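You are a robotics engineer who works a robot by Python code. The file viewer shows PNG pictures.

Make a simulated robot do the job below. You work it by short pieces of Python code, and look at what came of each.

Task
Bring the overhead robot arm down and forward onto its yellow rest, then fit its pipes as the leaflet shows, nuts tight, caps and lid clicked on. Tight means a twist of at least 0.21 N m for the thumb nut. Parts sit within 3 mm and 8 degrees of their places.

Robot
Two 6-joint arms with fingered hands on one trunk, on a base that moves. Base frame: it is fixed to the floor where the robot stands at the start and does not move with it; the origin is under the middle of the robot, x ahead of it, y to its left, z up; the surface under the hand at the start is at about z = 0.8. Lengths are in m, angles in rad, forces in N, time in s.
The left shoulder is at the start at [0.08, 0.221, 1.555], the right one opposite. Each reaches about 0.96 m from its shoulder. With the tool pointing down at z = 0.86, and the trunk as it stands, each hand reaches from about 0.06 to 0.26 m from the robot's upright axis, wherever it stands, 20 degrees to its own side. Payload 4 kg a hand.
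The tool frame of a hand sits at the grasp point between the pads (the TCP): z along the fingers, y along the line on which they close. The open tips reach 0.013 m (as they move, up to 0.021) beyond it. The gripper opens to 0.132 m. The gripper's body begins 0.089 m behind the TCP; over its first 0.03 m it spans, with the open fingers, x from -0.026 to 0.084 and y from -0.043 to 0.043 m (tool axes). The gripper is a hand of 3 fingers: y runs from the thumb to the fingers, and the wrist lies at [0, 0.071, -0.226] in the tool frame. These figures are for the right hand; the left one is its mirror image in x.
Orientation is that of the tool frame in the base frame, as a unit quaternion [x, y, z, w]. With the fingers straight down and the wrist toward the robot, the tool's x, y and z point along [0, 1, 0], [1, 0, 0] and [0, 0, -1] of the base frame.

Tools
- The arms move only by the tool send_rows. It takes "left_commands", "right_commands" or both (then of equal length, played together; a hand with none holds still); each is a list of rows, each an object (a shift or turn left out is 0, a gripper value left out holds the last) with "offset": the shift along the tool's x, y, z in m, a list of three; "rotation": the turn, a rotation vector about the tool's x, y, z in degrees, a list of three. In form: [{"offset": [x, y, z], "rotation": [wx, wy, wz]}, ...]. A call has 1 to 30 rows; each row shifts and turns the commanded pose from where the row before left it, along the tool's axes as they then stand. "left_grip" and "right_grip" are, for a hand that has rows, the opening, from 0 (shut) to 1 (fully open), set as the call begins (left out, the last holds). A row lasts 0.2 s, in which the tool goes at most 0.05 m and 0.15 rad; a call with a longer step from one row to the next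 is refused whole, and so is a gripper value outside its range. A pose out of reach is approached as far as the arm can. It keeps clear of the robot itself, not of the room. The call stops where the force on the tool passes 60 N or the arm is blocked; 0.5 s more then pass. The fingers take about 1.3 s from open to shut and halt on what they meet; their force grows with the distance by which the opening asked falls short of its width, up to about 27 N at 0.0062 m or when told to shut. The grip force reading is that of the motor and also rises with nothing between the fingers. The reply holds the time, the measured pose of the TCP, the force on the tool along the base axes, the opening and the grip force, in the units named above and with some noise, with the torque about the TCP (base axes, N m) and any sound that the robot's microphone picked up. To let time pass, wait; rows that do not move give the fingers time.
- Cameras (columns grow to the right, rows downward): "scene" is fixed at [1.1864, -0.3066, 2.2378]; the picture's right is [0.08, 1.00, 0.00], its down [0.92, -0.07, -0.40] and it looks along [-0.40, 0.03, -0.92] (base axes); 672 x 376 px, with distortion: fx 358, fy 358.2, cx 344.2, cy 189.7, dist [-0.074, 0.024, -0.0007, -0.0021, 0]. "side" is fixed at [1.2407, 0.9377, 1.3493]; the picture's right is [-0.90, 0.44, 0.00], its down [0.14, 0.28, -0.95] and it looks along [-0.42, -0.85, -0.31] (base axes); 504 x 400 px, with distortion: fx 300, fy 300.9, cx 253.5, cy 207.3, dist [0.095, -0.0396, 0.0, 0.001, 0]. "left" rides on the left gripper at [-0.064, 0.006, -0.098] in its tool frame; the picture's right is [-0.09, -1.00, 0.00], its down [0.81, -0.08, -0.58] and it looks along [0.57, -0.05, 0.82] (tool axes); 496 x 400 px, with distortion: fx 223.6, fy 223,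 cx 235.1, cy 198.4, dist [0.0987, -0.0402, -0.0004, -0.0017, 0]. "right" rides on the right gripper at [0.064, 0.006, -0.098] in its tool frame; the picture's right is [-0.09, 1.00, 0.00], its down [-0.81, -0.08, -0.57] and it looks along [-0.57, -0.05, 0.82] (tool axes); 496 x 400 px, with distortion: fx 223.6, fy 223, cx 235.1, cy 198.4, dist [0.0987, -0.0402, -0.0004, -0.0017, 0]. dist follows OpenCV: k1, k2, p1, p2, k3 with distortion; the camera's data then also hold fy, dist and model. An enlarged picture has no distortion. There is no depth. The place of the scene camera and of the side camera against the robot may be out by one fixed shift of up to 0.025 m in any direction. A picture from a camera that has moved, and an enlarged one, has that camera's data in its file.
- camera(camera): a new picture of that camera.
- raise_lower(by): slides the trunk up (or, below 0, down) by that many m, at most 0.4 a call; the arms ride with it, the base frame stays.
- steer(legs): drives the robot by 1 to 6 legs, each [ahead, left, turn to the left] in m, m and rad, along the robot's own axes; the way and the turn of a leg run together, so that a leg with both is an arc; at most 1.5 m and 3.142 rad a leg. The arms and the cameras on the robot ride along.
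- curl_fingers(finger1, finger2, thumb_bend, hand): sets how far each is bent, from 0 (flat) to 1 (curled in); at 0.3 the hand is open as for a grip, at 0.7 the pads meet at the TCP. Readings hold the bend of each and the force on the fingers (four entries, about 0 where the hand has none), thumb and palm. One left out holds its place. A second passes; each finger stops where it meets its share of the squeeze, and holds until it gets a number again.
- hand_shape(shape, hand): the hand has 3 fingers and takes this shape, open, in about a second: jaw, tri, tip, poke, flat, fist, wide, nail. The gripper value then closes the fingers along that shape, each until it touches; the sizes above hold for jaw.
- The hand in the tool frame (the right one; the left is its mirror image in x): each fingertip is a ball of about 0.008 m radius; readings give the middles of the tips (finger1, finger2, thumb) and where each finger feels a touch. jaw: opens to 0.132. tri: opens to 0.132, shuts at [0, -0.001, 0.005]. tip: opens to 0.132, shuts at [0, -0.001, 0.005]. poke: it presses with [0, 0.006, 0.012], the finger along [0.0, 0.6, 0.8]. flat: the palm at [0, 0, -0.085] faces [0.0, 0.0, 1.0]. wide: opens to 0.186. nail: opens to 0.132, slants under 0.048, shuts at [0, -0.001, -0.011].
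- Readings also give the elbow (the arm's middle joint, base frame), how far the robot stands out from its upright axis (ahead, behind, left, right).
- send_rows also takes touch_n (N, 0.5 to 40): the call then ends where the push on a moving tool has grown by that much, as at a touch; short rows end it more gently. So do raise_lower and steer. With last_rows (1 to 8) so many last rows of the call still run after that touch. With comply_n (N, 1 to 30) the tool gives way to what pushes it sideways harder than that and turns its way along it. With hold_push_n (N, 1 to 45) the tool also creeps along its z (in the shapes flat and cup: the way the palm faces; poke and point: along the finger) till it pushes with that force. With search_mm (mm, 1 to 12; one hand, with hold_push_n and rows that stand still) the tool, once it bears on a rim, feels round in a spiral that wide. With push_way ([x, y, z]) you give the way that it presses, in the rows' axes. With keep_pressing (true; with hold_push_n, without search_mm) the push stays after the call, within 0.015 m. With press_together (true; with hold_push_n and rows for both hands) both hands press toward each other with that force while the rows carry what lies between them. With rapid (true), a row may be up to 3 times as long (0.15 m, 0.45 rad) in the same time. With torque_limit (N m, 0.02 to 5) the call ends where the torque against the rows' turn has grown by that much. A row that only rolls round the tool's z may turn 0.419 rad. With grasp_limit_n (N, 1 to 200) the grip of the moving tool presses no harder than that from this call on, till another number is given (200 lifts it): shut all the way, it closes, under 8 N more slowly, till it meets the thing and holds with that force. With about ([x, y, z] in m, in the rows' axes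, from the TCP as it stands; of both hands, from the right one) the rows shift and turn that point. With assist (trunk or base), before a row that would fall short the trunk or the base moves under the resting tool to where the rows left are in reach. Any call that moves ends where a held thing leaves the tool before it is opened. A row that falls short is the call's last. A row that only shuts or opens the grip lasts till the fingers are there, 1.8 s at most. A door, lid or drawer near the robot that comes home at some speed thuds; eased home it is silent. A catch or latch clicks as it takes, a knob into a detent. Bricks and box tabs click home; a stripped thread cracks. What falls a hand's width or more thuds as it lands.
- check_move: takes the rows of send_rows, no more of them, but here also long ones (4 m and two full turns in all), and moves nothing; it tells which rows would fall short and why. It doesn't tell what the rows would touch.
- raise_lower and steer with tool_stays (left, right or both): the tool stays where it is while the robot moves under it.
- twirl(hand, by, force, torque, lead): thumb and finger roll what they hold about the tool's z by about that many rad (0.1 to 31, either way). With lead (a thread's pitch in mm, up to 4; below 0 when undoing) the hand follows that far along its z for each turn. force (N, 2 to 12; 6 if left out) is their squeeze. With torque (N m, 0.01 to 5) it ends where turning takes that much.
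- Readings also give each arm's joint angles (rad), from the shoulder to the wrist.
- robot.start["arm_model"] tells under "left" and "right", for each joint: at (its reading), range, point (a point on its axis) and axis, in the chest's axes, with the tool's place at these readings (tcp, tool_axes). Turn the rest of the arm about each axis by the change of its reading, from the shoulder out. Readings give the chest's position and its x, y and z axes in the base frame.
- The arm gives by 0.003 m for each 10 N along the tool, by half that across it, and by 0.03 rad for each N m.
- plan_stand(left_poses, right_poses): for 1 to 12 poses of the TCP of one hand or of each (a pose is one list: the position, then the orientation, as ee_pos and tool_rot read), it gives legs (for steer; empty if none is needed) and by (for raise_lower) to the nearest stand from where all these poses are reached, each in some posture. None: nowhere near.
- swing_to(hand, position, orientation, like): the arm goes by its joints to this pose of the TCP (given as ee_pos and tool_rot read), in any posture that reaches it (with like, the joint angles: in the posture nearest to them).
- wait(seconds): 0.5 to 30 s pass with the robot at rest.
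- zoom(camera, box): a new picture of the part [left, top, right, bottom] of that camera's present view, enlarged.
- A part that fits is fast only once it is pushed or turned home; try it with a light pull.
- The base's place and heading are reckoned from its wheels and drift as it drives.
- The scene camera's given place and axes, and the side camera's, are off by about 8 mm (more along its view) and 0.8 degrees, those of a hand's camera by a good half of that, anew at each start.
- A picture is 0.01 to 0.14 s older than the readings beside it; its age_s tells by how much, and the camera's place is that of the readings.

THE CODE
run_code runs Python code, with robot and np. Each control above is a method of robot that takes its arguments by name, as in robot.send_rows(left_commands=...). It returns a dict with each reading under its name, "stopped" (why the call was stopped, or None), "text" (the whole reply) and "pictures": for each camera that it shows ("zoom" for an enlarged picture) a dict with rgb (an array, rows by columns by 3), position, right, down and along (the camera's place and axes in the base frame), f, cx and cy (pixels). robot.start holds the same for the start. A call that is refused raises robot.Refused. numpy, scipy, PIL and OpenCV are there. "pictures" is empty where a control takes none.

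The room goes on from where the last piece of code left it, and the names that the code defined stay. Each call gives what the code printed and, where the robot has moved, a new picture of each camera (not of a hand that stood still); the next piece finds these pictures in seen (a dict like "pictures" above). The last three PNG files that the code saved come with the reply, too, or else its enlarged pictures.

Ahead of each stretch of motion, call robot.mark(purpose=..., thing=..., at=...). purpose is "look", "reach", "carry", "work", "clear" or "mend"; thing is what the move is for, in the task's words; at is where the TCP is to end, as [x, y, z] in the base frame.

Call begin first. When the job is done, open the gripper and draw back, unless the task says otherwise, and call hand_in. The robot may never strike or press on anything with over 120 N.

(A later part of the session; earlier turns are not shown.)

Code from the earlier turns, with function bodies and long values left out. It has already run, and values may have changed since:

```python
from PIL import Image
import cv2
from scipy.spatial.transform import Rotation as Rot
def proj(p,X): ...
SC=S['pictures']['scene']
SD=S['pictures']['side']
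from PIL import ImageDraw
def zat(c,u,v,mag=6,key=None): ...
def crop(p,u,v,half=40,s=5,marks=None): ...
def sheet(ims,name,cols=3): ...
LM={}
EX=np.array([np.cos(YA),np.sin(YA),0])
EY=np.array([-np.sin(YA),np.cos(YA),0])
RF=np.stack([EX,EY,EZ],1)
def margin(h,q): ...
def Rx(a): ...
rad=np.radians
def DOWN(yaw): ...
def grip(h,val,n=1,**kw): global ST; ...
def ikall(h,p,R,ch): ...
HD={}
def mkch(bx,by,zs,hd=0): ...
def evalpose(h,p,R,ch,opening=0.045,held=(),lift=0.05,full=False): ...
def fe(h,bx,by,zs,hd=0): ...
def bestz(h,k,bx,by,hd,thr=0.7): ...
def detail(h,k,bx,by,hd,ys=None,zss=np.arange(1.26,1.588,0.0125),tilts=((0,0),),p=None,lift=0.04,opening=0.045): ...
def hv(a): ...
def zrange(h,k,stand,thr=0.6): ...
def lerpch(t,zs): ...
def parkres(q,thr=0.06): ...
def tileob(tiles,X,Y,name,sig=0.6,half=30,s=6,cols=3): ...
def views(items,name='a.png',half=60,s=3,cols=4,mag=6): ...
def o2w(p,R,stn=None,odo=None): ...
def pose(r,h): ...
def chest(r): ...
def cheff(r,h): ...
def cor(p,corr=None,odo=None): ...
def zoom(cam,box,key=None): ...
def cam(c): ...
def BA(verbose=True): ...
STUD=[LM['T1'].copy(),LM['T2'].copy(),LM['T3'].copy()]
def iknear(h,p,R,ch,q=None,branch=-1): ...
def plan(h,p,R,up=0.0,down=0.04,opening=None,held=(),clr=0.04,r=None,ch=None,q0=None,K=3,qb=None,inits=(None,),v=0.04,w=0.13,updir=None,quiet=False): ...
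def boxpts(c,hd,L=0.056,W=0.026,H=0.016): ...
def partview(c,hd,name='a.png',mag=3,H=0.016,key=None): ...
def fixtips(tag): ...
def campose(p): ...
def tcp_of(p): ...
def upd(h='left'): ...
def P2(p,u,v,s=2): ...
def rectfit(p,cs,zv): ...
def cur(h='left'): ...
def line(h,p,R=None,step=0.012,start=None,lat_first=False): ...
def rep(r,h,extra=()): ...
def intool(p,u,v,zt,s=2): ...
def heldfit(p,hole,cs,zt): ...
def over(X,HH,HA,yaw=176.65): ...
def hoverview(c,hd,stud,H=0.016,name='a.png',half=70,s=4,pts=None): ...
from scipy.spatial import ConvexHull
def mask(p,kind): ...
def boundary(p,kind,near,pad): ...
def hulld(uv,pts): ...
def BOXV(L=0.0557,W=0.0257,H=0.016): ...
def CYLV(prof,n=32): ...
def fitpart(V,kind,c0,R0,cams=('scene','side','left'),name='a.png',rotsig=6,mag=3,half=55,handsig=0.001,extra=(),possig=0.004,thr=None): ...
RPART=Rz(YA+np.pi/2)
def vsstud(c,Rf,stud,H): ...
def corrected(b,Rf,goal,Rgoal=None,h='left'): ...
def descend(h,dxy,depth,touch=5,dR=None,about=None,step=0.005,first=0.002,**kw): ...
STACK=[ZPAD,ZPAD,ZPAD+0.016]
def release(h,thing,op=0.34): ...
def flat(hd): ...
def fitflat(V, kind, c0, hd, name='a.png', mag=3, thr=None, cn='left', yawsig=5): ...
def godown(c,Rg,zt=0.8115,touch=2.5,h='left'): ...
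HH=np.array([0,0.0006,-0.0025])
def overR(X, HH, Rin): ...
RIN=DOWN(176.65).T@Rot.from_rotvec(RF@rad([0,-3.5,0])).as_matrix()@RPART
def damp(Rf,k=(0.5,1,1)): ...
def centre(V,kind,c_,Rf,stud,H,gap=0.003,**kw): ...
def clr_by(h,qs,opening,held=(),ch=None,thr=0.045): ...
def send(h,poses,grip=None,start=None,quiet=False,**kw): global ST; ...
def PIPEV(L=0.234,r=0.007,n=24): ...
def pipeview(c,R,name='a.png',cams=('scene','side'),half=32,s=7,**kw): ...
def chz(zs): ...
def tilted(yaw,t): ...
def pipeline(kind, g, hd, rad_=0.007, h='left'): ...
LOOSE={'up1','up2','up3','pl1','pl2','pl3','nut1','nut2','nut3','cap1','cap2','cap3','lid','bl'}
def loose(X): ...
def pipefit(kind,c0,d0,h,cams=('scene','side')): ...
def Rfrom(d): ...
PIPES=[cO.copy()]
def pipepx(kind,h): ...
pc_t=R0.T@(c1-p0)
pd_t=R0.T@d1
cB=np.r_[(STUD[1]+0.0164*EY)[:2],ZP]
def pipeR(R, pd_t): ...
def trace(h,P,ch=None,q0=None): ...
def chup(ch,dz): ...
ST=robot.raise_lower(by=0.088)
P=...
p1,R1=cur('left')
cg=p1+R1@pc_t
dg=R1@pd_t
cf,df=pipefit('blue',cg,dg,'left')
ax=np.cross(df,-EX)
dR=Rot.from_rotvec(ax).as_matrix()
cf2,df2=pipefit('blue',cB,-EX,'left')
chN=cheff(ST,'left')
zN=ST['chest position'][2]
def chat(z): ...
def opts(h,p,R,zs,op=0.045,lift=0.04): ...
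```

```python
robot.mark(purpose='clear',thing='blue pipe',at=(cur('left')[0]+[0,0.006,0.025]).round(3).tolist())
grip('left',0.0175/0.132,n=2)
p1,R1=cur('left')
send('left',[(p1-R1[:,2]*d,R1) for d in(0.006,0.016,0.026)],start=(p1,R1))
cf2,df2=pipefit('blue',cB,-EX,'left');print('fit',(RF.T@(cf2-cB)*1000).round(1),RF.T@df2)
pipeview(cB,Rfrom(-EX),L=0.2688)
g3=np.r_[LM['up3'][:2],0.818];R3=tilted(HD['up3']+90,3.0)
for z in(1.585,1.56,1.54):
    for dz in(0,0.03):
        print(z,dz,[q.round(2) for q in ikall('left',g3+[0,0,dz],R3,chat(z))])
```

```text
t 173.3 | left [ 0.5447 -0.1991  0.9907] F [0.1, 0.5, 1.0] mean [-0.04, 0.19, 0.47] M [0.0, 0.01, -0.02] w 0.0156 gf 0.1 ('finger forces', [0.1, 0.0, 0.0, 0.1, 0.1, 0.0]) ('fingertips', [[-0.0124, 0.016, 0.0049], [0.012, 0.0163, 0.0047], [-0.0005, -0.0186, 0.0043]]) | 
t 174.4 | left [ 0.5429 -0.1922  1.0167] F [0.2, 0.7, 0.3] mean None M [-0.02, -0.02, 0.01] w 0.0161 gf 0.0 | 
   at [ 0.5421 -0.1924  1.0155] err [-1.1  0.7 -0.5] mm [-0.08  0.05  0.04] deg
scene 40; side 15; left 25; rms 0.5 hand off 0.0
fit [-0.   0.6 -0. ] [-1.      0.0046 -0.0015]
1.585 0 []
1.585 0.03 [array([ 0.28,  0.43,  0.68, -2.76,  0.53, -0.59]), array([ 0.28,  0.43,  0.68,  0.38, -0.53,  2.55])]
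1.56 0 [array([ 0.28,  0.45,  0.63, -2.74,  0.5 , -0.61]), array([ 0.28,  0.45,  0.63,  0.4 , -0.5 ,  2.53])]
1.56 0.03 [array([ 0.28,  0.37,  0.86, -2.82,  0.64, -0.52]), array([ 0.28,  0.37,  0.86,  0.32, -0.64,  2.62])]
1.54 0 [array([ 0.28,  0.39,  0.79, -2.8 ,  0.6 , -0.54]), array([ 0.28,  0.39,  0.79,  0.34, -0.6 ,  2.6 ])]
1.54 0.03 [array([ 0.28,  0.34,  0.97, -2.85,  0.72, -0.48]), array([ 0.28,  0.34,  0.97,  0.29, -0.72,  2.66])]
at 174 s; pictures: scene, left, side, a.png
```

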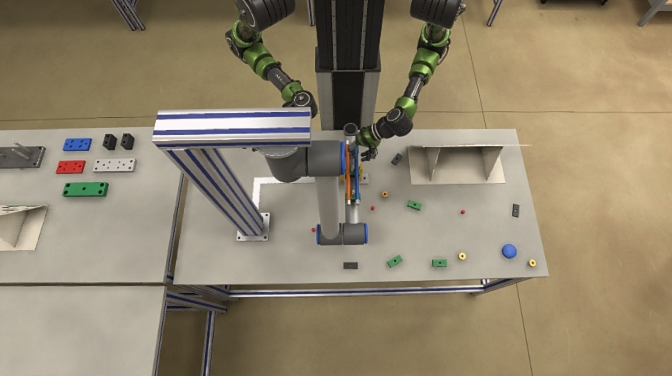

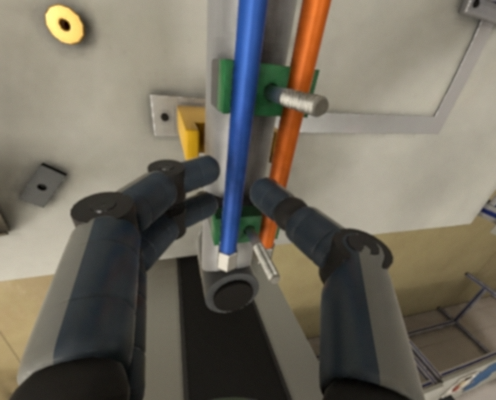

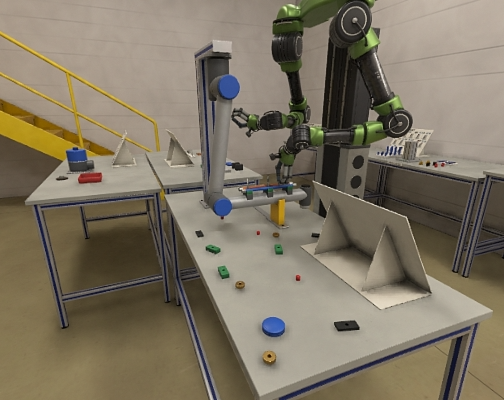

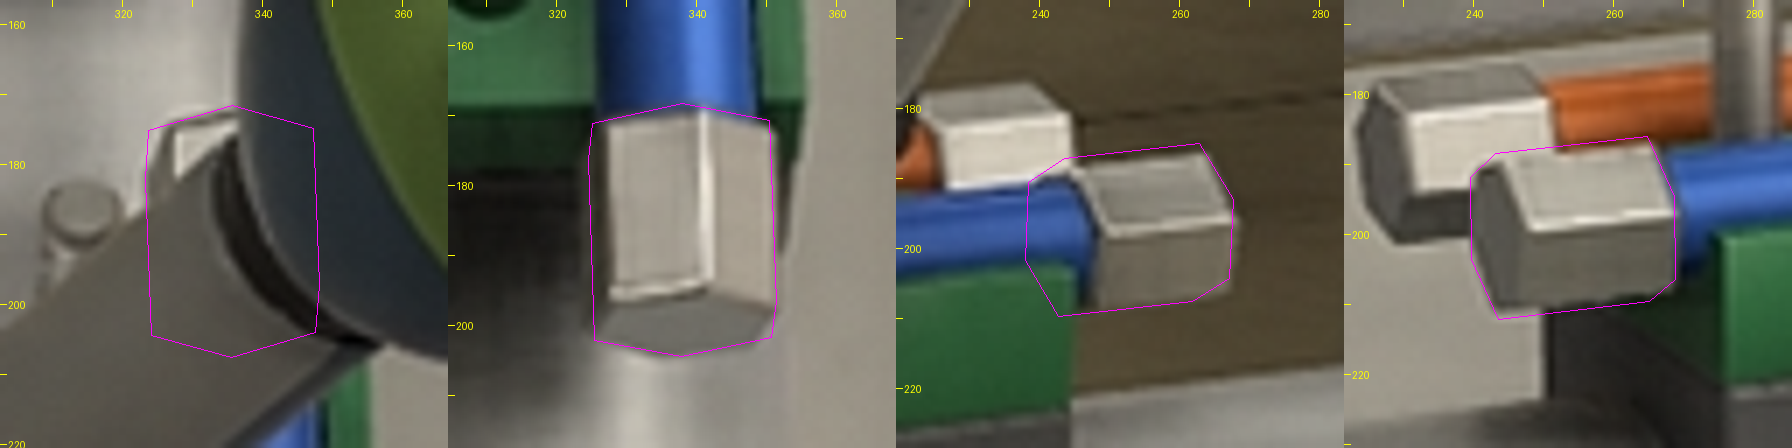

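```python
def showp(P,qs,k=3):
    for a,q in list(zip(P,qs))[::k]+[(P[-1],qs[-1])]:print('  ',a[0].round(3),q.round(2),'tilt',round(np.degrees(np.arccos(-a[1][2,2]))),'yaw',round(np.degrees(np.arctan2(a[1][1,1],a[1][0,1]))))
ch=cheff(ST,'left')
hv3=g3+[0,0,0.062]
P,qs=plan('left',hv3,R3,up=0.02,down=0.02,opening=0.05,clr=0.04,qb=np.array([0.28,0.43,0.68,0.38,-0.53,2.55]),v=0.045,w=0.13,K=3)
print(clr_by('left',qs,0.05));showp(P,qs)
HG=[((0.018,0,0.008),0.016),((-0.018,0,0.008),0.016)]
RINU=Rx(rad(3.0))@np.array([[-1,0,0],[0,1,0],[0,0,-1.]]);HHU=np.array([0,0,0.0006]);print(RINU)
pt,Rt=overR(STUD[2]+[0,0,0.016+0.006],HHU,RINU);print(pt,Rt)
for z,zz in((1.54,0.0),(1.582,0.042)):
    q0=iknear('left',g3+[0,0,zz],R3,chat(z),qs[-1])
    P2_,qs2=plan('left',pt,Rt,up=0.03,down=0.015,opening=0.023,held=HG,clr=0.04,qb=np.array([-0.75,-0.16,2.09,-0.46,-1.4,-2.44]),ch=chat(z),q0=q0,v=0.045,w=0.14,K=4)
    print(clr_by('left',qs2,0.023,HG,ch=chat(z)));showp(P2_,qs2,4)
```

```text
rows 16 len 0.529 free (0.037, 1, 'finger', 'stud') all (0.038, 0, 'finger', 'stud') margin [1.44 0.46 0.24 1.99 0.79 0.33] |j6|min 0.67 qend [ 0.28  0.36  0.91  0.31 -0.67  2.64] zmax 1.04
{'stud': (0.038, 0, 'finger'), 'pipes': (0.039, 1, 'finger'), 'column': (0.039, 6, 'elbow')}
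   [ 0.543 -0.19   1.039] [-0.43 -0.67  2.27  0.87 -1.18  1.82] tilt 15 yaw 87
   [ 0.572 -0.126  1.03 ] [-0.3  -0.65  2.3   0.6  -1.22  2.08] tilt 3 yaw 104
   [ 0.673 -0.078  0.988] [-0.12 -0.41  2.07  0.44 -1.19  2.25] tilt 5 yaw 124
   [ 0.777 -0.015  0.952] [ 0.08 -0.15  1.76  0.37 -1.1   2.39] tilt 6 yaw 144
   [0.876 0.056 0.915] [ 0.22  0.13  1.34  0.32 -0.91  2.55] tilt 4 yaw 163
   [0.934 0.102 0.88 ] [ 0.28  0.36  0.91  0.31 -0.67  2.64] tilt 3 yaw 174
   [0.934 0.102 0.88 ] [ 0.28  0.36  0.91  0.31 -0.67  2.64] tilt 3 yaw 174
[[-1.      0.      0.    ]
 [ 0.      0.9986  0.0523]
 [ 0.      0.0523 -0.9986]]
[ 0.6902 -0.227   1.0577] [[-0.0584 -0.9969 -0.0522]
 [-0.9983  0.0584  0.0031]
 [ 0.      0.0523 -0.9986]]
rows 47 len 0.497 free (0.007, 0, 'held', 'loose') all (-0.004, 0, 'held', 'loose') margin [1.14 0.87 0.29 2.45 0.28 0.36] |j6|min 0.68 qend [-0.72 -0.11  2.15 -0.41 -1.54 -2.51] zmax 1.093
{'table': (0.013, 0, 'held'), 'stud': (0.007, 46, 'held'), 'loose': (-0.004, 0, 'held'), 'pipes': (0.04, 46, 'held')}
   [0.935 0.102 0.838] [ 0.28  0.36  0.91  0.3  -0.68  2.65] tilt 3 yaw 175
   [0.918 0.073 0.871] [ 0.18  0.23  1.19  0.28 -0.89  2.27] tilt 14 yaw 148
   [0.903 0.044 0.901] [ 0.08  0.11  1.42  0.26 -1.06  1.84] tilt 27 yaw 121
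   [0.886 0.015 0.928] [-0.01 -0.01  1.6   0.2  -1.2   1.41] tilt 39 yaw 95
   [ 0.865 -0.014  0.952] [-0.08 -0.12  1.76  0.13 -1.31  0.95] tilt 48 yaw 65
   [ 0.843 -0.045  0.978] [-0.13 -0.22  1.9   0.03 -1.4   0.47] tilt 54 yaw 27
   [ 0.819 -0.076  1.004] [-0.15 -0.28  2.02 -0.07 -1.49 -0.05] tilt 55 yaw -21
   [ 0.797 -0.107  1.034] [-0.19 -0.28  2.13 -0.18 -1.58 -0.57] tilt 50 yaw -62
   [ 0.775 -0.137  1.067] [-0.27 -0.23  2.22 -0.29 -1.68 -1.09] tilt 41 yaw -93
   [ 0.748 -0.166  1.091] [-0.38 -0.16  2.27 -0.37 -1.73 -1.58] tilt 30 yaw -120
   [ 0.719 -0.193  1.09 ] [-0.52 -0.11  2.26 -0.41 -1.7  -2.03] tilt 17 yaw -147
   [ 0.692 -0.219  1.08 ] [-0.68 -0.09  2.21 -0.41 -1.63 -2.43] tilt 5 yaw -176
   [ 0.69  -0.227  1.058] [-0.72 -0.11  2.15 -0.41 -1.54 -2.51] tilt 3 yaw 177
rows 47 len 0.474 free (0.019, 40, 'held', 'stud') all (0.007, 46, 'held', 'stud') margin [1.14 0.85 0.38 2.45 0.4  0.36] |j6|min 0.68 qend [-0.72 -0.14  2.06 -0.41 -1.42 -2.46] zmax 1.094
{'stud': (0.007, 46, 'held'), 'loose': (0.038, 0, 'held'), 'pipes': (0.04, 46, 'held')}
   [0.935 0.102 0.88 ] [ 0.28  0.36  0.91  0.3  -0.68  2.65] tilt 3 yaw 175
   [0.916 0.073 0.905] [ 0.18  0.23  1.17  0.28 -0.86  2.27] tilt 14 yaw 149
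   [0.901 0.044 0.928] [ 0.07  0.11  1.37  0.25 -1.    1.84] tilt 28 yaw 122
   [0.883 0.014 0.951] [-0.02 -0.01  1.55  0.2  -1.12  1.4 ] tilt 40 yaw 95
   [ 0.862 -0.015  0.972] [-0.09 -0.13  1.69  0.12 -1.23  0.95] tilt 49 yaw 65
   [ 0.84  -0.046  0.993] [-0.13 -0.22  1.82  0.03 -1.32  0.47] tilt 54 yaw 27
   [ 0.817 -0.077  1.016] [-0.16 -0.29  1.94 -0.07 -1.39 -0.04] tilt 55 yaw -21
   [ 0.795 -0.108  1.042] [-0.2  -0.3   2.04 -0.18 -1.47 -0.55] tilt 51 yaw -62
   [ 0.773 -0.139  1.071] [-0.27 -0.26  2.13 -0.29 -1.56 -1.05] tilt 42 yaw -93
   [ 0.747 -0.167  1.092] [-0.39 -0.2   2.18 -0.37 -1.61 -1.53] tilt 30 yaw -120
   [ 0.718 -0.194  1.09 ] [-0.53 -0.16  2.17 -0.41 -1.58 -1.97] tilt 17 yaw -147
   [ 0.692 -0.219  1.08 ] [-0.68 -0.14  2.12 -0.41 -1.5  -2.38] tilt 5 yaw -176
   [ 0.69  -0.227  1.058] [-0.72 -0.14  2.06 -0.41 -1.42 -2.46] tilt 3 yaw 177
at 174 s; pictures: none, as the robot has not moved
```

```python
robot.mark(purpose='reach',thing='green upper half',at=g3.round(3).tolist())
send('left',P,grip=0.36)
ST=robot.raise_lower(by=-0.04);rep(ST,'left',('fingertips',));print(ST['chest position'])
VH=BOXV()
c3,Rf3=fitpart(VH,'green',LM['up3'],flat(HD['up3']),rotsig=2)
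print(c3,np.degrees(Rot.from_matrix(Rf3).as_rotvec()),cur('left')[0])
```

```text
t 179.0 | left [0.9347 0.1045 0.8806] F [-0.2, -0.6, 0.5] mean None M [-0.01, -0.05, -0.02] w 0.0459 gf 0.1 | 
   at [0.9346 0.1046 0.8805] err [0.2 2.5 0.5] mm [-0.1  -0.06 -0.1 ] deg
t 180.2 | left [0.9337 0.1054 0.8402] F [0.1, 0.8, -0.5] mean None M [-0.01, 0.01, -0.01] w 0.0459 gf 0.0 ('fingertips', [[-0.0121, 0.0306, 0.0055], [0.0118, 0.0321, 0.0055], [0.0001, -0.0332, 0.005]]) | 
[0.3107, -0.2092, 1.5444]
fit shift [0.3 0.3 0.6] rot [ 1.3 -0.2 -0.1] hand off [-1.9  0.3 -0.3] npts [246, 324, 812]
[0.9347 0.1025 0.8178] [ 0.9103 -1.1067 84.3584] [0.9332 0.1055 0.8396]
at 180 s; pictures: scene, right, left, side, a.png
```

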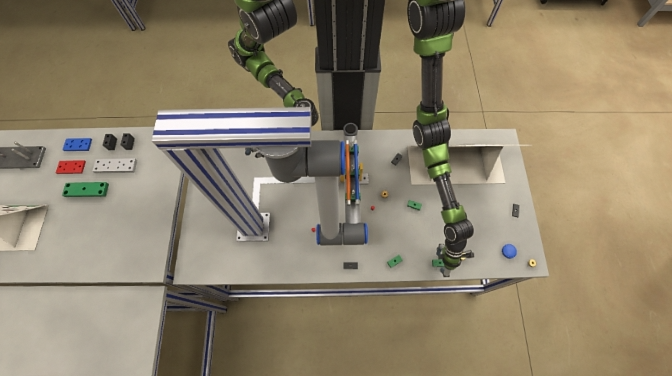

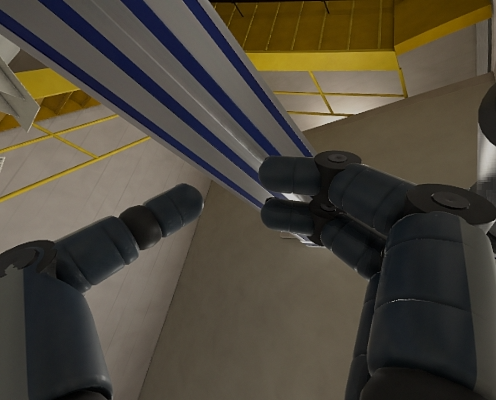

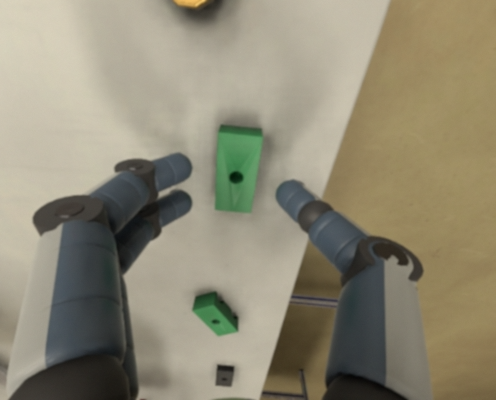

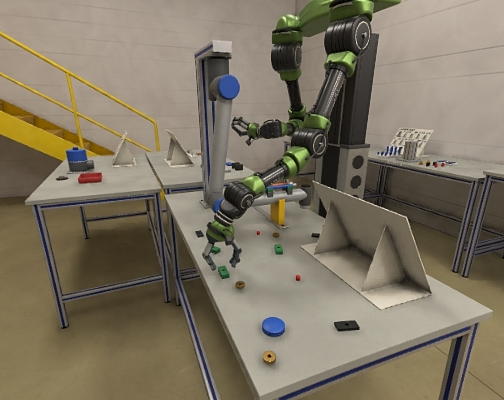

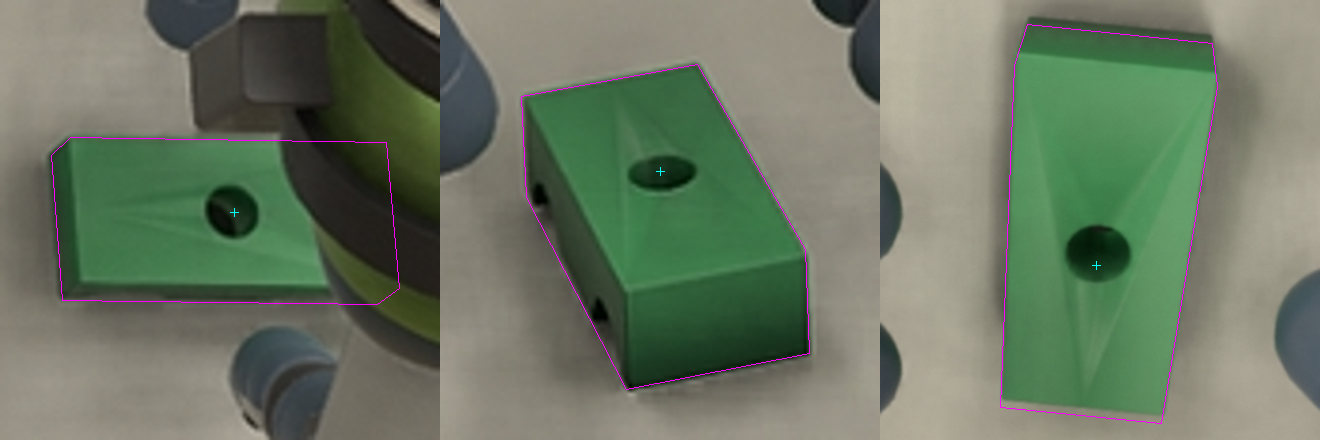

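```python
def hole(c0,h='left',rh=0.0047,mag=4,cn=None,frac=0.5,dark=True):
    cn=cn or h;C=cor({'scene':SC,'side':SD}[cn] if cn in('scene','side') else cam(cn));p=cor(zat(cn,*proj(C,c0)[0],mag))
    # top view of the plane z=c0[2], 0.1 mm a pixel
    g=np.arange(-120,121)*0.0001;X=np.stack(np.broadcast_arrays(c0[0]+g[:,None],c0[1]+g[None,:],c0[2]),-1);uv=proj(p,X.reshape(-1,3)).reshape(241,241,2).astype(np.float32)
    I=cv2.remap(p['rgb'],uv[...,0],uv[...,1],cv2.INTER_CUBIC);G=cv2.GaussianBlur(I.astype(np.float32).sum(2),(0,0),2)
    yy,xx=np.mgrid[-70:71,-70:71];r=np.hypot(xx,yy)*0.0001;K=((r>rh)&(r<rh+0.0012))/((r>rh)&(r<rh+0.0012)).sum()-((r<rh)&(r>rh-0.0012))/((r<rh)&(r>rh-0.0012)).sum()
    S_=cv2.filter2D(G,-1,K.astype(np.float32))[60:-60,60:-60];i,j=np.unravel_index(np.argmax(S_ if dark else -S_),S_.shape)
    c=np.array([c0[0]+g[i+60],c0[1]+g[j+60],c0[2]]);im=Image.fromarray(I);d=ImageDraw.Draw(im);R_=rh*1e4;d.ellipse([j+60-R_,i+60-R_,j+60+R_,i+60+R_],outline='magenta');HIM.append(im)
    return c
HIM=[]
ch3=hole(np.r_[c3[:2],0.8174]);print(ch3-c3);print(hole(np.r_[c3[:2],0.8174],cn='scene',mag=6)-c3)
print(fitflat(VH,'green',ch3,84.4,name='b.png'))
sheet(HIM,'a.png',4)
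```

```text
[-0.0017  0.002  -0.0004]
[-0.0004 -0.0003 -0.0004]
flat fit shift [-0.3 -1.4] yaw 0.0 inliers 684 of 824
(array([0.9327, 0.1031, 0.8174]), np.float64(84.43119550288942))
at 180 s; pictures: b.png, a.png
```

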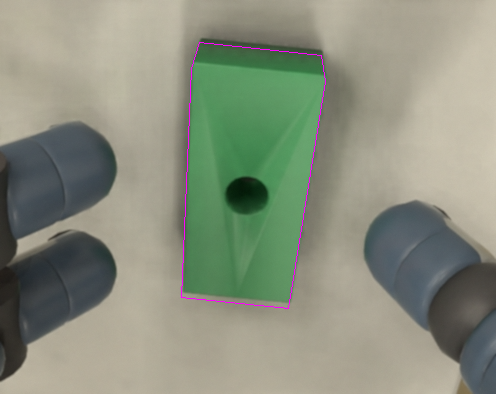

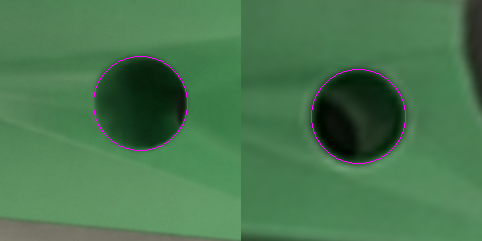

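```python
gp=np.array([0.9330,0.1043,0.818]);Rg=tilted(84.4+90,3.0)
send('left',line('left',gp,Rg,step=0.007,lat_first=True))
def tipview(h,cams=('side','scene'),half=60,s=4,name='a.png',extra=None):
    p,R=cur(h);T=p+np.array(ST[h+'_fingertips'])@R.T;ims=[]
    for cn in cams:
        C=cor({'scene':SC,'side':SD}[cn]);pz=zat(cn,*proj(C,T.mean(0))[0],6);c=cor(pz);w=proj(c,T.mean(0))[0];im=crop(pz,*w,half=half,s=s);d=ImageDraw.Draw(im)
        f=lambda a:(a-[int(w[0])-half,int(w[1])-half]+.5)*s-.5
        for t in T:
            q=f(proj(c,t)[0]);r=0.008*c['f']/((t-c['position'])@c['along'])*s;d.ellipse([q[0]-r,q[1]-r,q[0]+r,q[1]+r],outline='magenta')
        if extra is not None:
            uv=f(proj(c,extra));hl=[tuple(uv[i]) for i in ConvexHull(uv).vertices];d.line(hl+hl[:1],fill='cyan')
        ims.append(im)
    sheet(ims,name,4);print('tips',T.round(4).tolist());return T
tipview('left',half=90,extra=c3+VH@flat(84.4).T)
```

```text
t 181.5 | left [0.9358 0.1015 0.817 ] F [0.2, 0.5, -1.0] mean None M [0.03, 0.01, -0.01] w 0.0459 gf 0.1 | 
   at [0.9349 0.1016 0.8173] err [ 1.9 -2.7 -0.7] mm [-0.18  0.04 -0.04] deg
tips [[0.9054, 0.1167, 0.8134], [0.9016, 0.093, 0.8136], [0.9677, 0.0983, 0.8106]]
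at 181 s; pictures: scene, left, side, a.png
```

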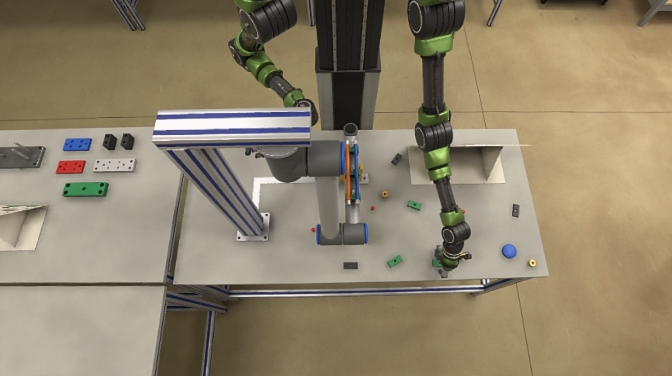

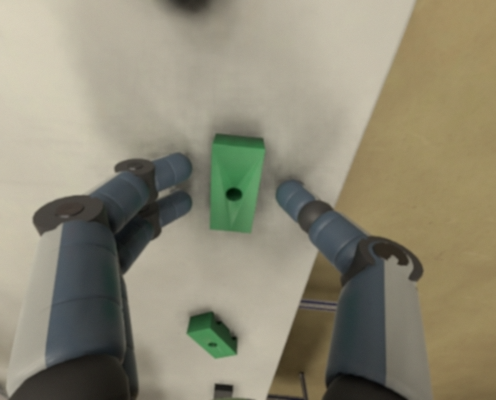

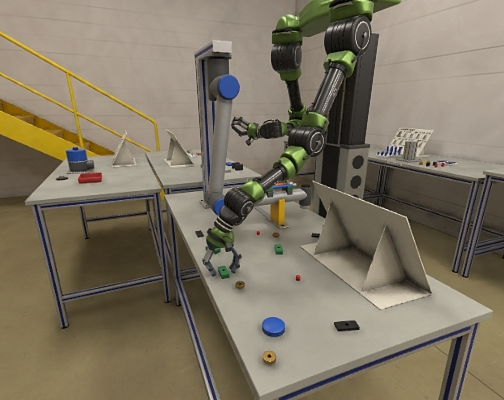

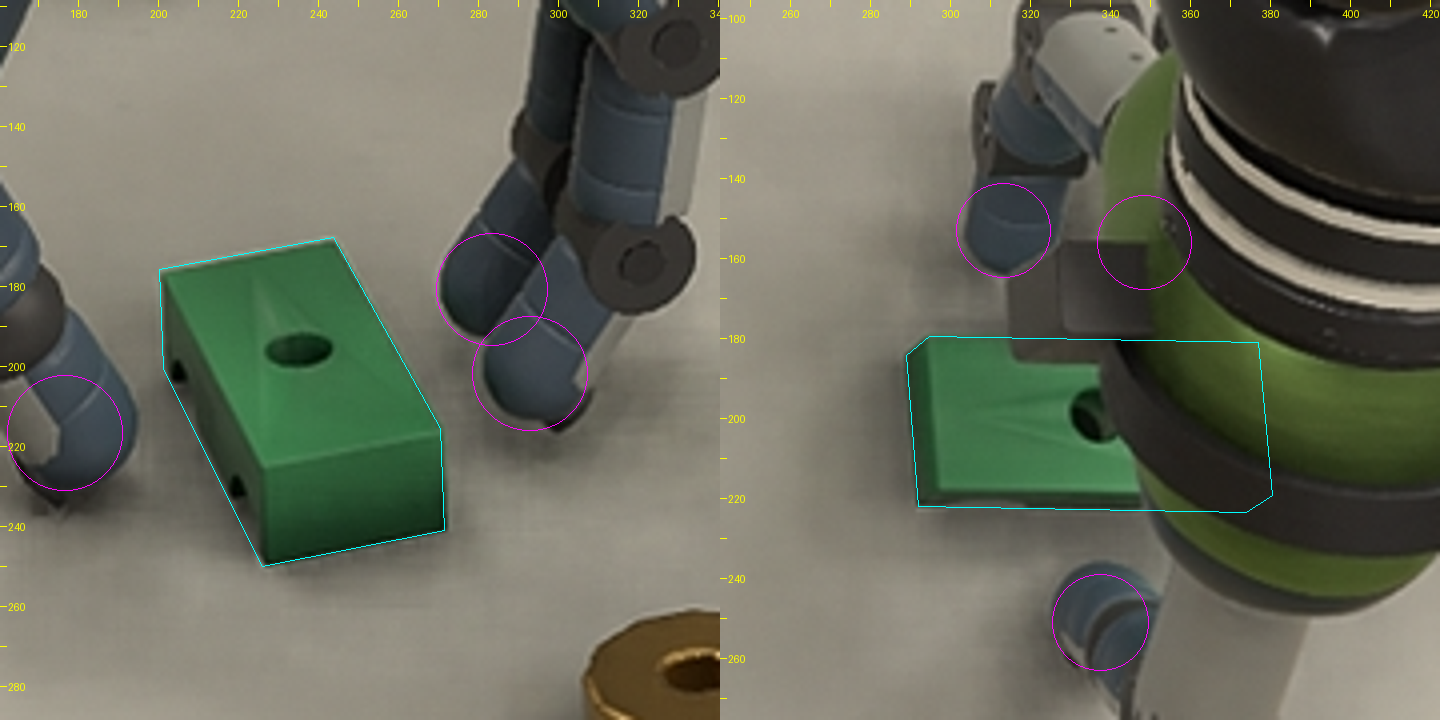

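```python
grip('left',0,n=2,grasp_limit_n=13)
print(ST['left_touch'])
p1,R1=cur('left')
ca,Ra=fitpart(VH,'green',np.r_[c3[:2],0.8174],flat(84.4),rotsig=3)
print('in tool',R1.T@(ca-p1),(R1.T@Ra).round(3))
HIM=[];hh=hole(np.r_[ca[:2],0.8174]);print('hole in tool',R1.T@(hh-p1))
```

```text
t 183.0 | left [0.9358 0.1016 0.8169] F [0.6, -0.9, 0.0] mean [-0.08, 0.04, 0.23] M [0.01, 0.01, -0.01] w 0.022 gf 13.4 ('finger forces', [6.3, 6.3, 0.0, 0.0, 12.6, 0.0]) ('fingertips', [[-0.0116, 0.0198, 0.0055], [0.0125, 0.0197, 0.0051], [-0.0005, -0.0164, 0.004]]) | 
[[-0.0107, 0.0149, 0.0049], [0.0115, 0.0149, 0.0052], [0.0001, -0.0109, 0.0037]]
fit shift [-2.1  0.5  1.2] rot [ 1.7 -0.9 -1.1] hand off [0.1 0.  0. ] npts [210, 332, 1016]
in tool [-0.001   0.0026 -0.0013] [[-0.999 -0.019  0.035]
 [-0.016  0.998  0.065]
 [-0.036  0.065 -0.997]]
hole in tool [-0.      0.0023 -0.0001]
at 183 s; pictures: scene, left, side, a.png
```

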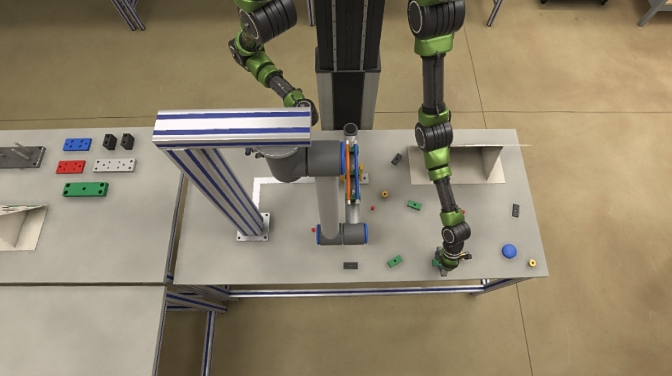

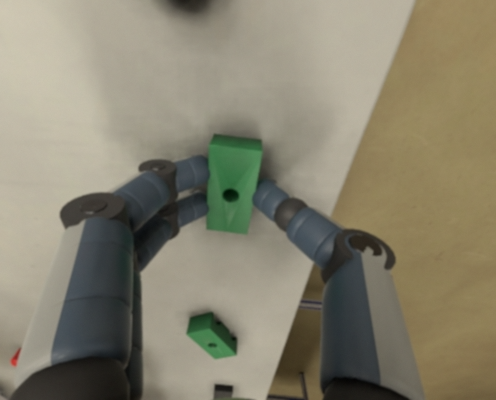

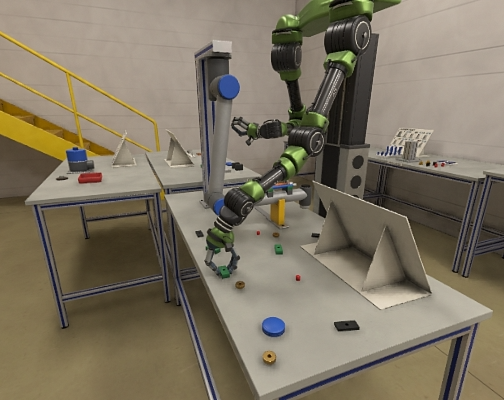

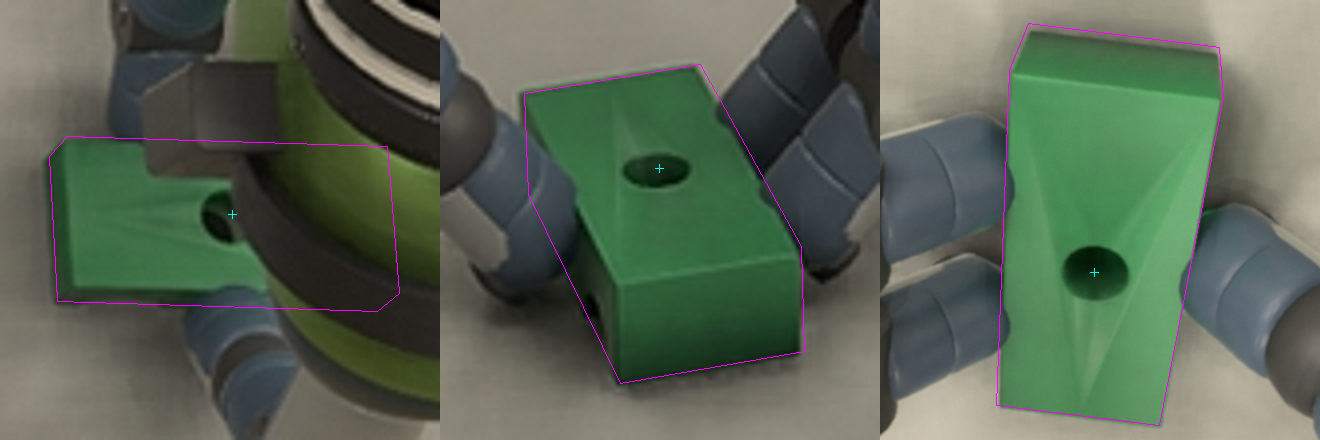

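```python
LOOSE.discard('up3')
HHU=np.array([-0.0003,0.0023,-0.0005])
pt,Rt=overR(STUD[2]+[0,0,0.016+0.005],HHU,RINU)
robot.mark(purpose='carry',thing='green upper half',at=(pt-[0,0,0.055]).round(3).tolist())
ST=robot.raise_lower(by=0.04);rep(ST,'left',('finger forces',))
P,qs=plan('left',pt,Rt,up=0.0,down=0.015,opening=0.023,held=HG,clr=0.04,qb=np.array([-0.75,-0.16,2.09,-0.46,-1.4,-2.44]),v=0.045,w=0.14,K=4)
cl=clr_by('left',qs,0.023,HG);print(cl);showp(P,qs,5)
if ST['left_width']>0.02 and all(v[0]>0.02 or k=='stud' for k,v in cl.items()):
    send('left',P)
    p1,R1=cur('left');cg=p1+R1@HHU;Rg_=R1@RINU
    cf,Rf=fitpart(VH,'green',cg,Rg_,extra=[STUD[2]],rotsig=2.5);b=vsstud(cf,Rf,STUD[2],0.016)
```

```text
t 184.2 | left [0.9344 0.1019 0.857 ] F [-0.4, 0.3, 0.1] mean None M [0.0, 0.0, -0.01] w 0.022 gf 13.0 ('finger forces', [6.2, 6.4, 0.1, 0.1, 12.5, 0.1]) | 
rows 47 len 0.492 free (0.017, 40, 'held', 'stud') all (0.005, 46, 'held', 'stud') margin [1.14 0.87 0.39 2.45 0.39 0.47] |j6|min 0.62 qend [-0.72 -0.14  2.05 -0.41 -1.42 -2.46] zmax 1.092
{'table': (0.034, 0, 'held'), 'stud': (0.005, 46, 'held'), 'pipes': (0.038, 46, 'held')}
   [0.932 0.098 0.859] [ 0.27  0.37  0.83  0.35 -0.62  2.53] tilt 4 yaw 171
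   [0.914 0.06  0.89 ] [ 0.14  0.21  1.15  0.32 -0.87  2.02] tilt 19 yaw 136
   [0.895 0.025 0.924] [ 0.03  0.06  1.42  0.27 -1.06  1.51] tilt 34 yaw 103
   [ 0.87  -0.012  0.953] [-0.06 -0.09  1.62  0.17 -1.21  0.97] tilt 47 yaw 68
   [ 0.843 -0.049  0.983] [-0.12 -0.21  1.79  0.05 -1.32  0.38] tilt 54 yaw 22
   [ 0.815 -0.087  1.015] [-0.15 -0.28  1.95 -0.09 -1.42 -0.24] tilt 53 yaw -35
   [ 0.788 -0.126  1.053] [-0.22 -0.26  2.08 -0.23 -1.53 -0.85] tilt 45 yaw -80
   [ 0.757 -0.161  1.087] [-0.35 -0.2   2.17 -0.35 -1.62 -1.45] tilt 32 yaw -115
   [ 0.721 -0.195  1.089] [-0.52 -0.15  2.16 -0.4  -1.58 -1.99] tilt 17 yaw -148
   [ 0.692 -0.227  1.072] [-0.72 -0.13  2.09 -0.41 -1.47 -2.47] tilt 3 yaw 177
   [ 0.692 -0.227  1.055] [-0.72 -0.14  2.05 -0.41 -1.42 -2.46] tilt 3 yaw 177
t 195.3 | left [ 0.6928 -0.2291  1.055 ] F [-0.2, -0.4, 0.6] mean None M [0.0, -0.02, 0.03] w 0.0217 gf 13.1 | 
   at [ 0.6931 -0.2289  1.0541] err [ 0.7 -1.5 -1.3] mm [0.11 0.12 0.16] deg
fit shift [ 0.8 -0.7  0.5] rot [0.1 0.3 0.5] hand off [-0.   1.8  0. ] npts [311, 204, 1028]
bottom of hole vs stud tip (F axes) mm [ 1.5 -2.   4.1] tilt/yaw deg [0.2 0.5 0.7]
at 195 s; pictures: scene, right, left, side, a.png
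```

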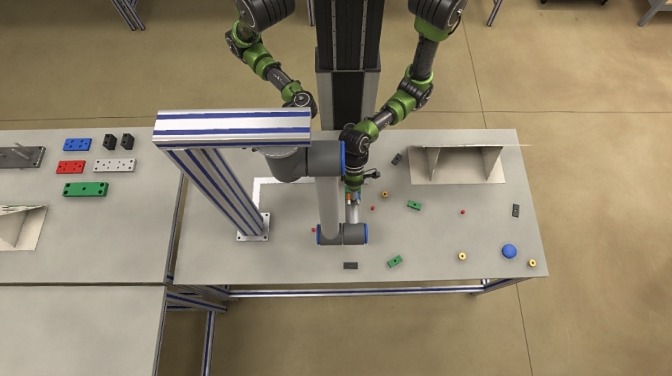

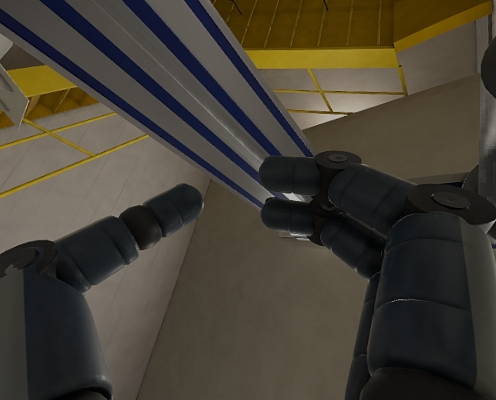

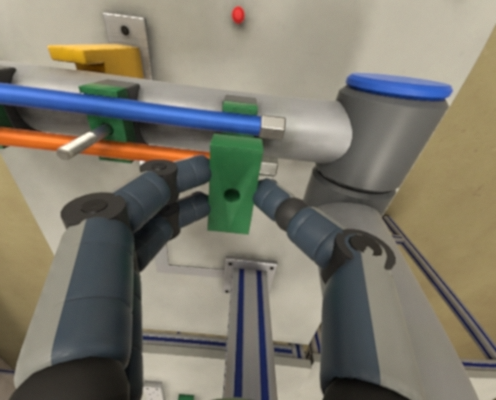

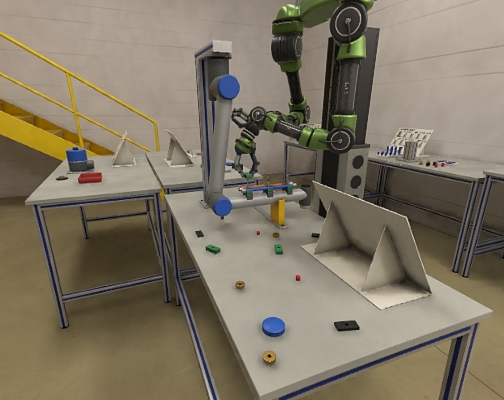

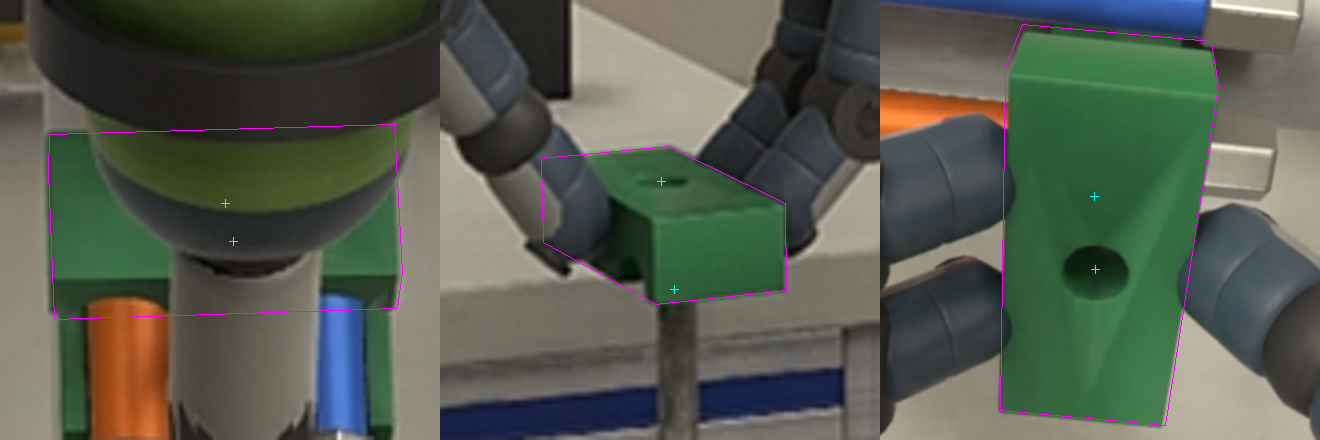

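```python
c2,R2,b2=centre(VH,'green',cf,Rf,STUD[2],0.016,gap=0.002)
e=b2-STUD[2]
if np.linalg.norm(e[:2])<0.0016:
    descend('left',-e*0.8,e[2]+0.050+0.002,touch=4,first=0.0015)
    p1,R1=cur('left');print('half bottom z',(p1+R1@HHU)[2]-0.016,ST['left_finger forces'],ST['left_touch'])
    cf,Rf=fitpart(VH,'green',p1+R1@HHU,RPART,rotsig=2,name='b.png');print((RF.T@(cf-np.r_[STUD[2][:2],1.001])*1000).round(1))
```

```text
t 196.0 | left [ 0.6915 -0.2271  1.0521] F [0.2, -0.8, -0.2] mean None M [0.0, 0.04, 0.02] w 0.0217 gf 12.5 | 
   at [ 0.6929 -0.2262  1.0525] err [1.3 0.5 0.5] mm [ 0.1  -0.12  0.11] deg
fit shift [ 0.8 -0.9 -0.3] rot [ 1.1  0.3 -0.2] hand off [ 0.4  1.2 -0.4] npts [301, 206, 1014]
bottom of hole vs stud tip (F axes) mm [ 0.7 -0.5  1.7] tilt/yaw deg [ 1.1  0.4 -0.2]
t 199.3 | left [ 0.6911 -0.2262  1.0033] F [0.7, 0.5, 0.2] mean None M [0.0, 0.01, 0.0] w 0.0221 gf 12.9 | stopped in row 13 (left hand): the force on the tool changed by as much as was asked; the commanded pose now lies on the row's line, as far along as the tool got
   at [ 0.6911 -0.2249  1.0034] err [-1.3  0.8  4.6] mm [0.07 0.16 0.15] deg
   went down 49.1 mm
half bottom z 0.9880510530979518 [6.7, 6.5, 0.1, 0.0, 12.6, 0.0] [[-0.0116, 0.0142, 0.005], [0.0118, 0.0134, 0.004], [0.0002, -0.0124, 0.004]]
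fit shift [ 1.5 -0.8  0.3] rot [-3.3 -0.3  0.3] hand off [-0.   3.5 -0.1] npts [296, 243, 1288]
[0.1 1.7 3.3]
at 199 s; pictures: scene, left, side, a.png, b.png
```

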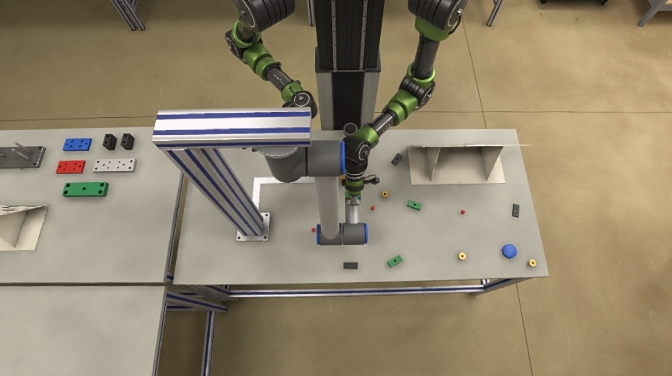

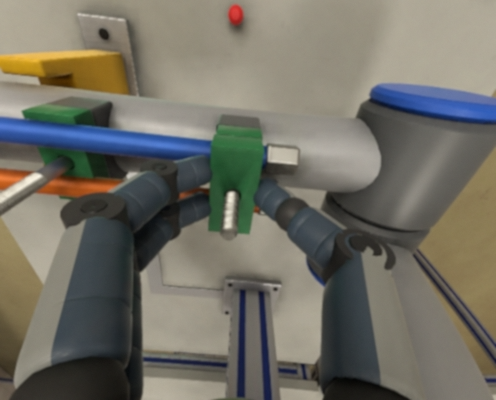

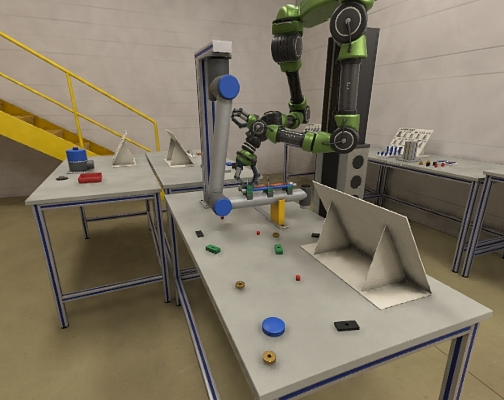

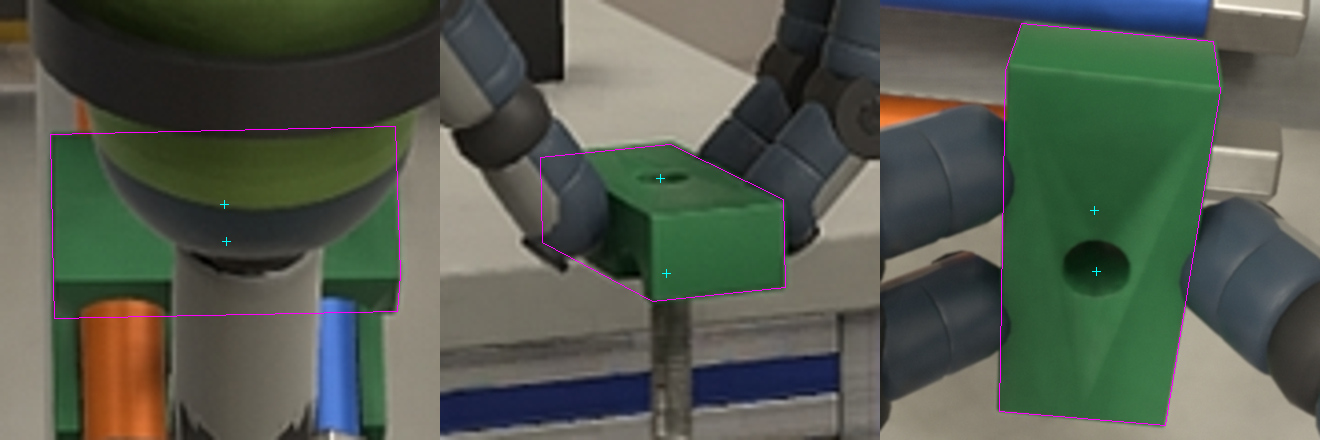

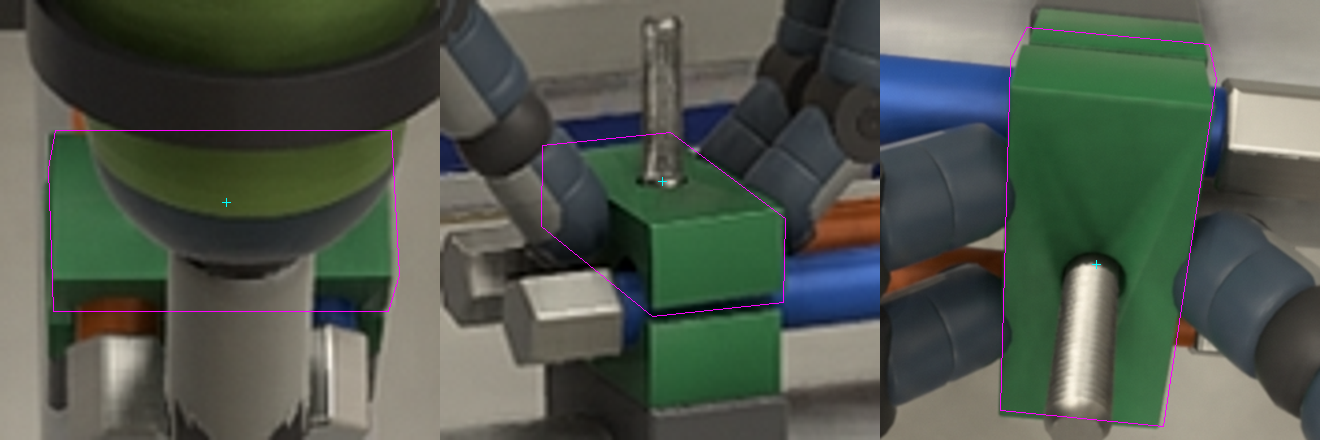

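```python
robot.mark(purpose='clear',thing='green upper half',at=(cur('left')[0]+[0,0,0.04]).round(3).tolist())
grip('left',0.034/0.132,n=2)
STACK[2]=1.001
g2=np.r_[LM['up2'][:2],0.818];R2g=tilted(HD['up2']+90,3.0);ch=cheff(ST,'left');print(ST['chest position'])
for dz in(0,-0.02,-0.04):print(dz,[q.round(2) for q in ikall('left',g2,R2g,chup(ch,dz)) if q[4]<0])
P,qs=plan('left',g2+[0,0,0.045],R2g,up=0.045,down=0.02,opening=0.048,clr=0.035,qb=np.array([-0.18,0.42,0.58,-0.82,-0.6,-1.84]),v=0.045,w=0.13,K=3)
print(clr_by('left',qs,0.048));showp(P,qs,2)
views([('side',np.r_[STUD[i][:2],0.99]) for i in range(3)],half=50,s=4)
```

```text
t 200.7 | left [ 0.6917 -0.2269  1.003 ] F [0.4, -0.4, 0.6] mean [0.15, 0.04, 0.18] M [-0.01, 0.04, 0.0] w 0.0319 gf 0.0 ('finger forces', [0.2, 0.2, 0.1, 0.0, 0.1, 0.0]) ('fingertips', [[-0.0122, 0.0245, 0.0048], [0.0118, 0.0252, 0.0058], [0.0003, -0.024, 0.0049]]) | 
[0.3089, -0.2104, 1.5828]
0 [array([-0.16,  0.43,  0.59, -0.71, -0.62, -1.96])]
-0.02 [array([-0.16,  0.36,  0.77, -0.62, -0.71, -2.07])]
-0.04 [array([-0.16,  0.32,  0.9 , -0.57, -0.78, -2.14])]
rows 11 len 0.362 free (0.023, 0, 'finger', 'stud') all (0.02, 0, 'finger', 'stack') margin [1.14 0.99 0.44 2.31 0.53 0.51] |j6|min 0.8 qend [-0.16  0.31  0.93 -0.56 -0.8  -2.16] zmax 1.073
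{'ovel': (0.037, 6, 'finger'), 'stud': (0.02, 0, 'finger'), 'stack': (0.02, 0, 'finger'), 'loose': (0.035, 10, 'finger'), 'pipes': (0.022, 0, 'finger')}
   [ 0.692 -0.227  1.027] [-0.73 -0.16  1.99 -0.43 -1.33 -2.42] tilt 2 yaw 176
   [ 0.709 -0.178  1.073] [-0.58 -0.16  2.13 -0.4  -1.47 -2.5 ] tilt 4 yaw -176
   [ 0.767 -0.146  1.017] [-0.44 -0.08  1.88 -0.43 -1.32 -2.46] tilt 4 yaw -169
   [ 0.825 -0.113  0.961] [-0.31  0.03  1.6  -0.45 -1.16 -2.4 ] tilt 4 yaw -162
   [ 0.887 -0.086  0.906] [-0.2   0.19  1.23 -0.49 -0.96 -2.28] tilt 3 yaw -156
   [ 0.911 -0.074  0.863] [-0.16  0.31  0.93 -0.56 -0.8  -2.16] tilt 3 yaw -154
   [ 0.911 -0.074  0.863] [-0.16  0.31  0.93 -0.56 -0.8  -2.16] tilt 3 yaw -154
at 201 s; pictures: scene, left, side, a.png
```

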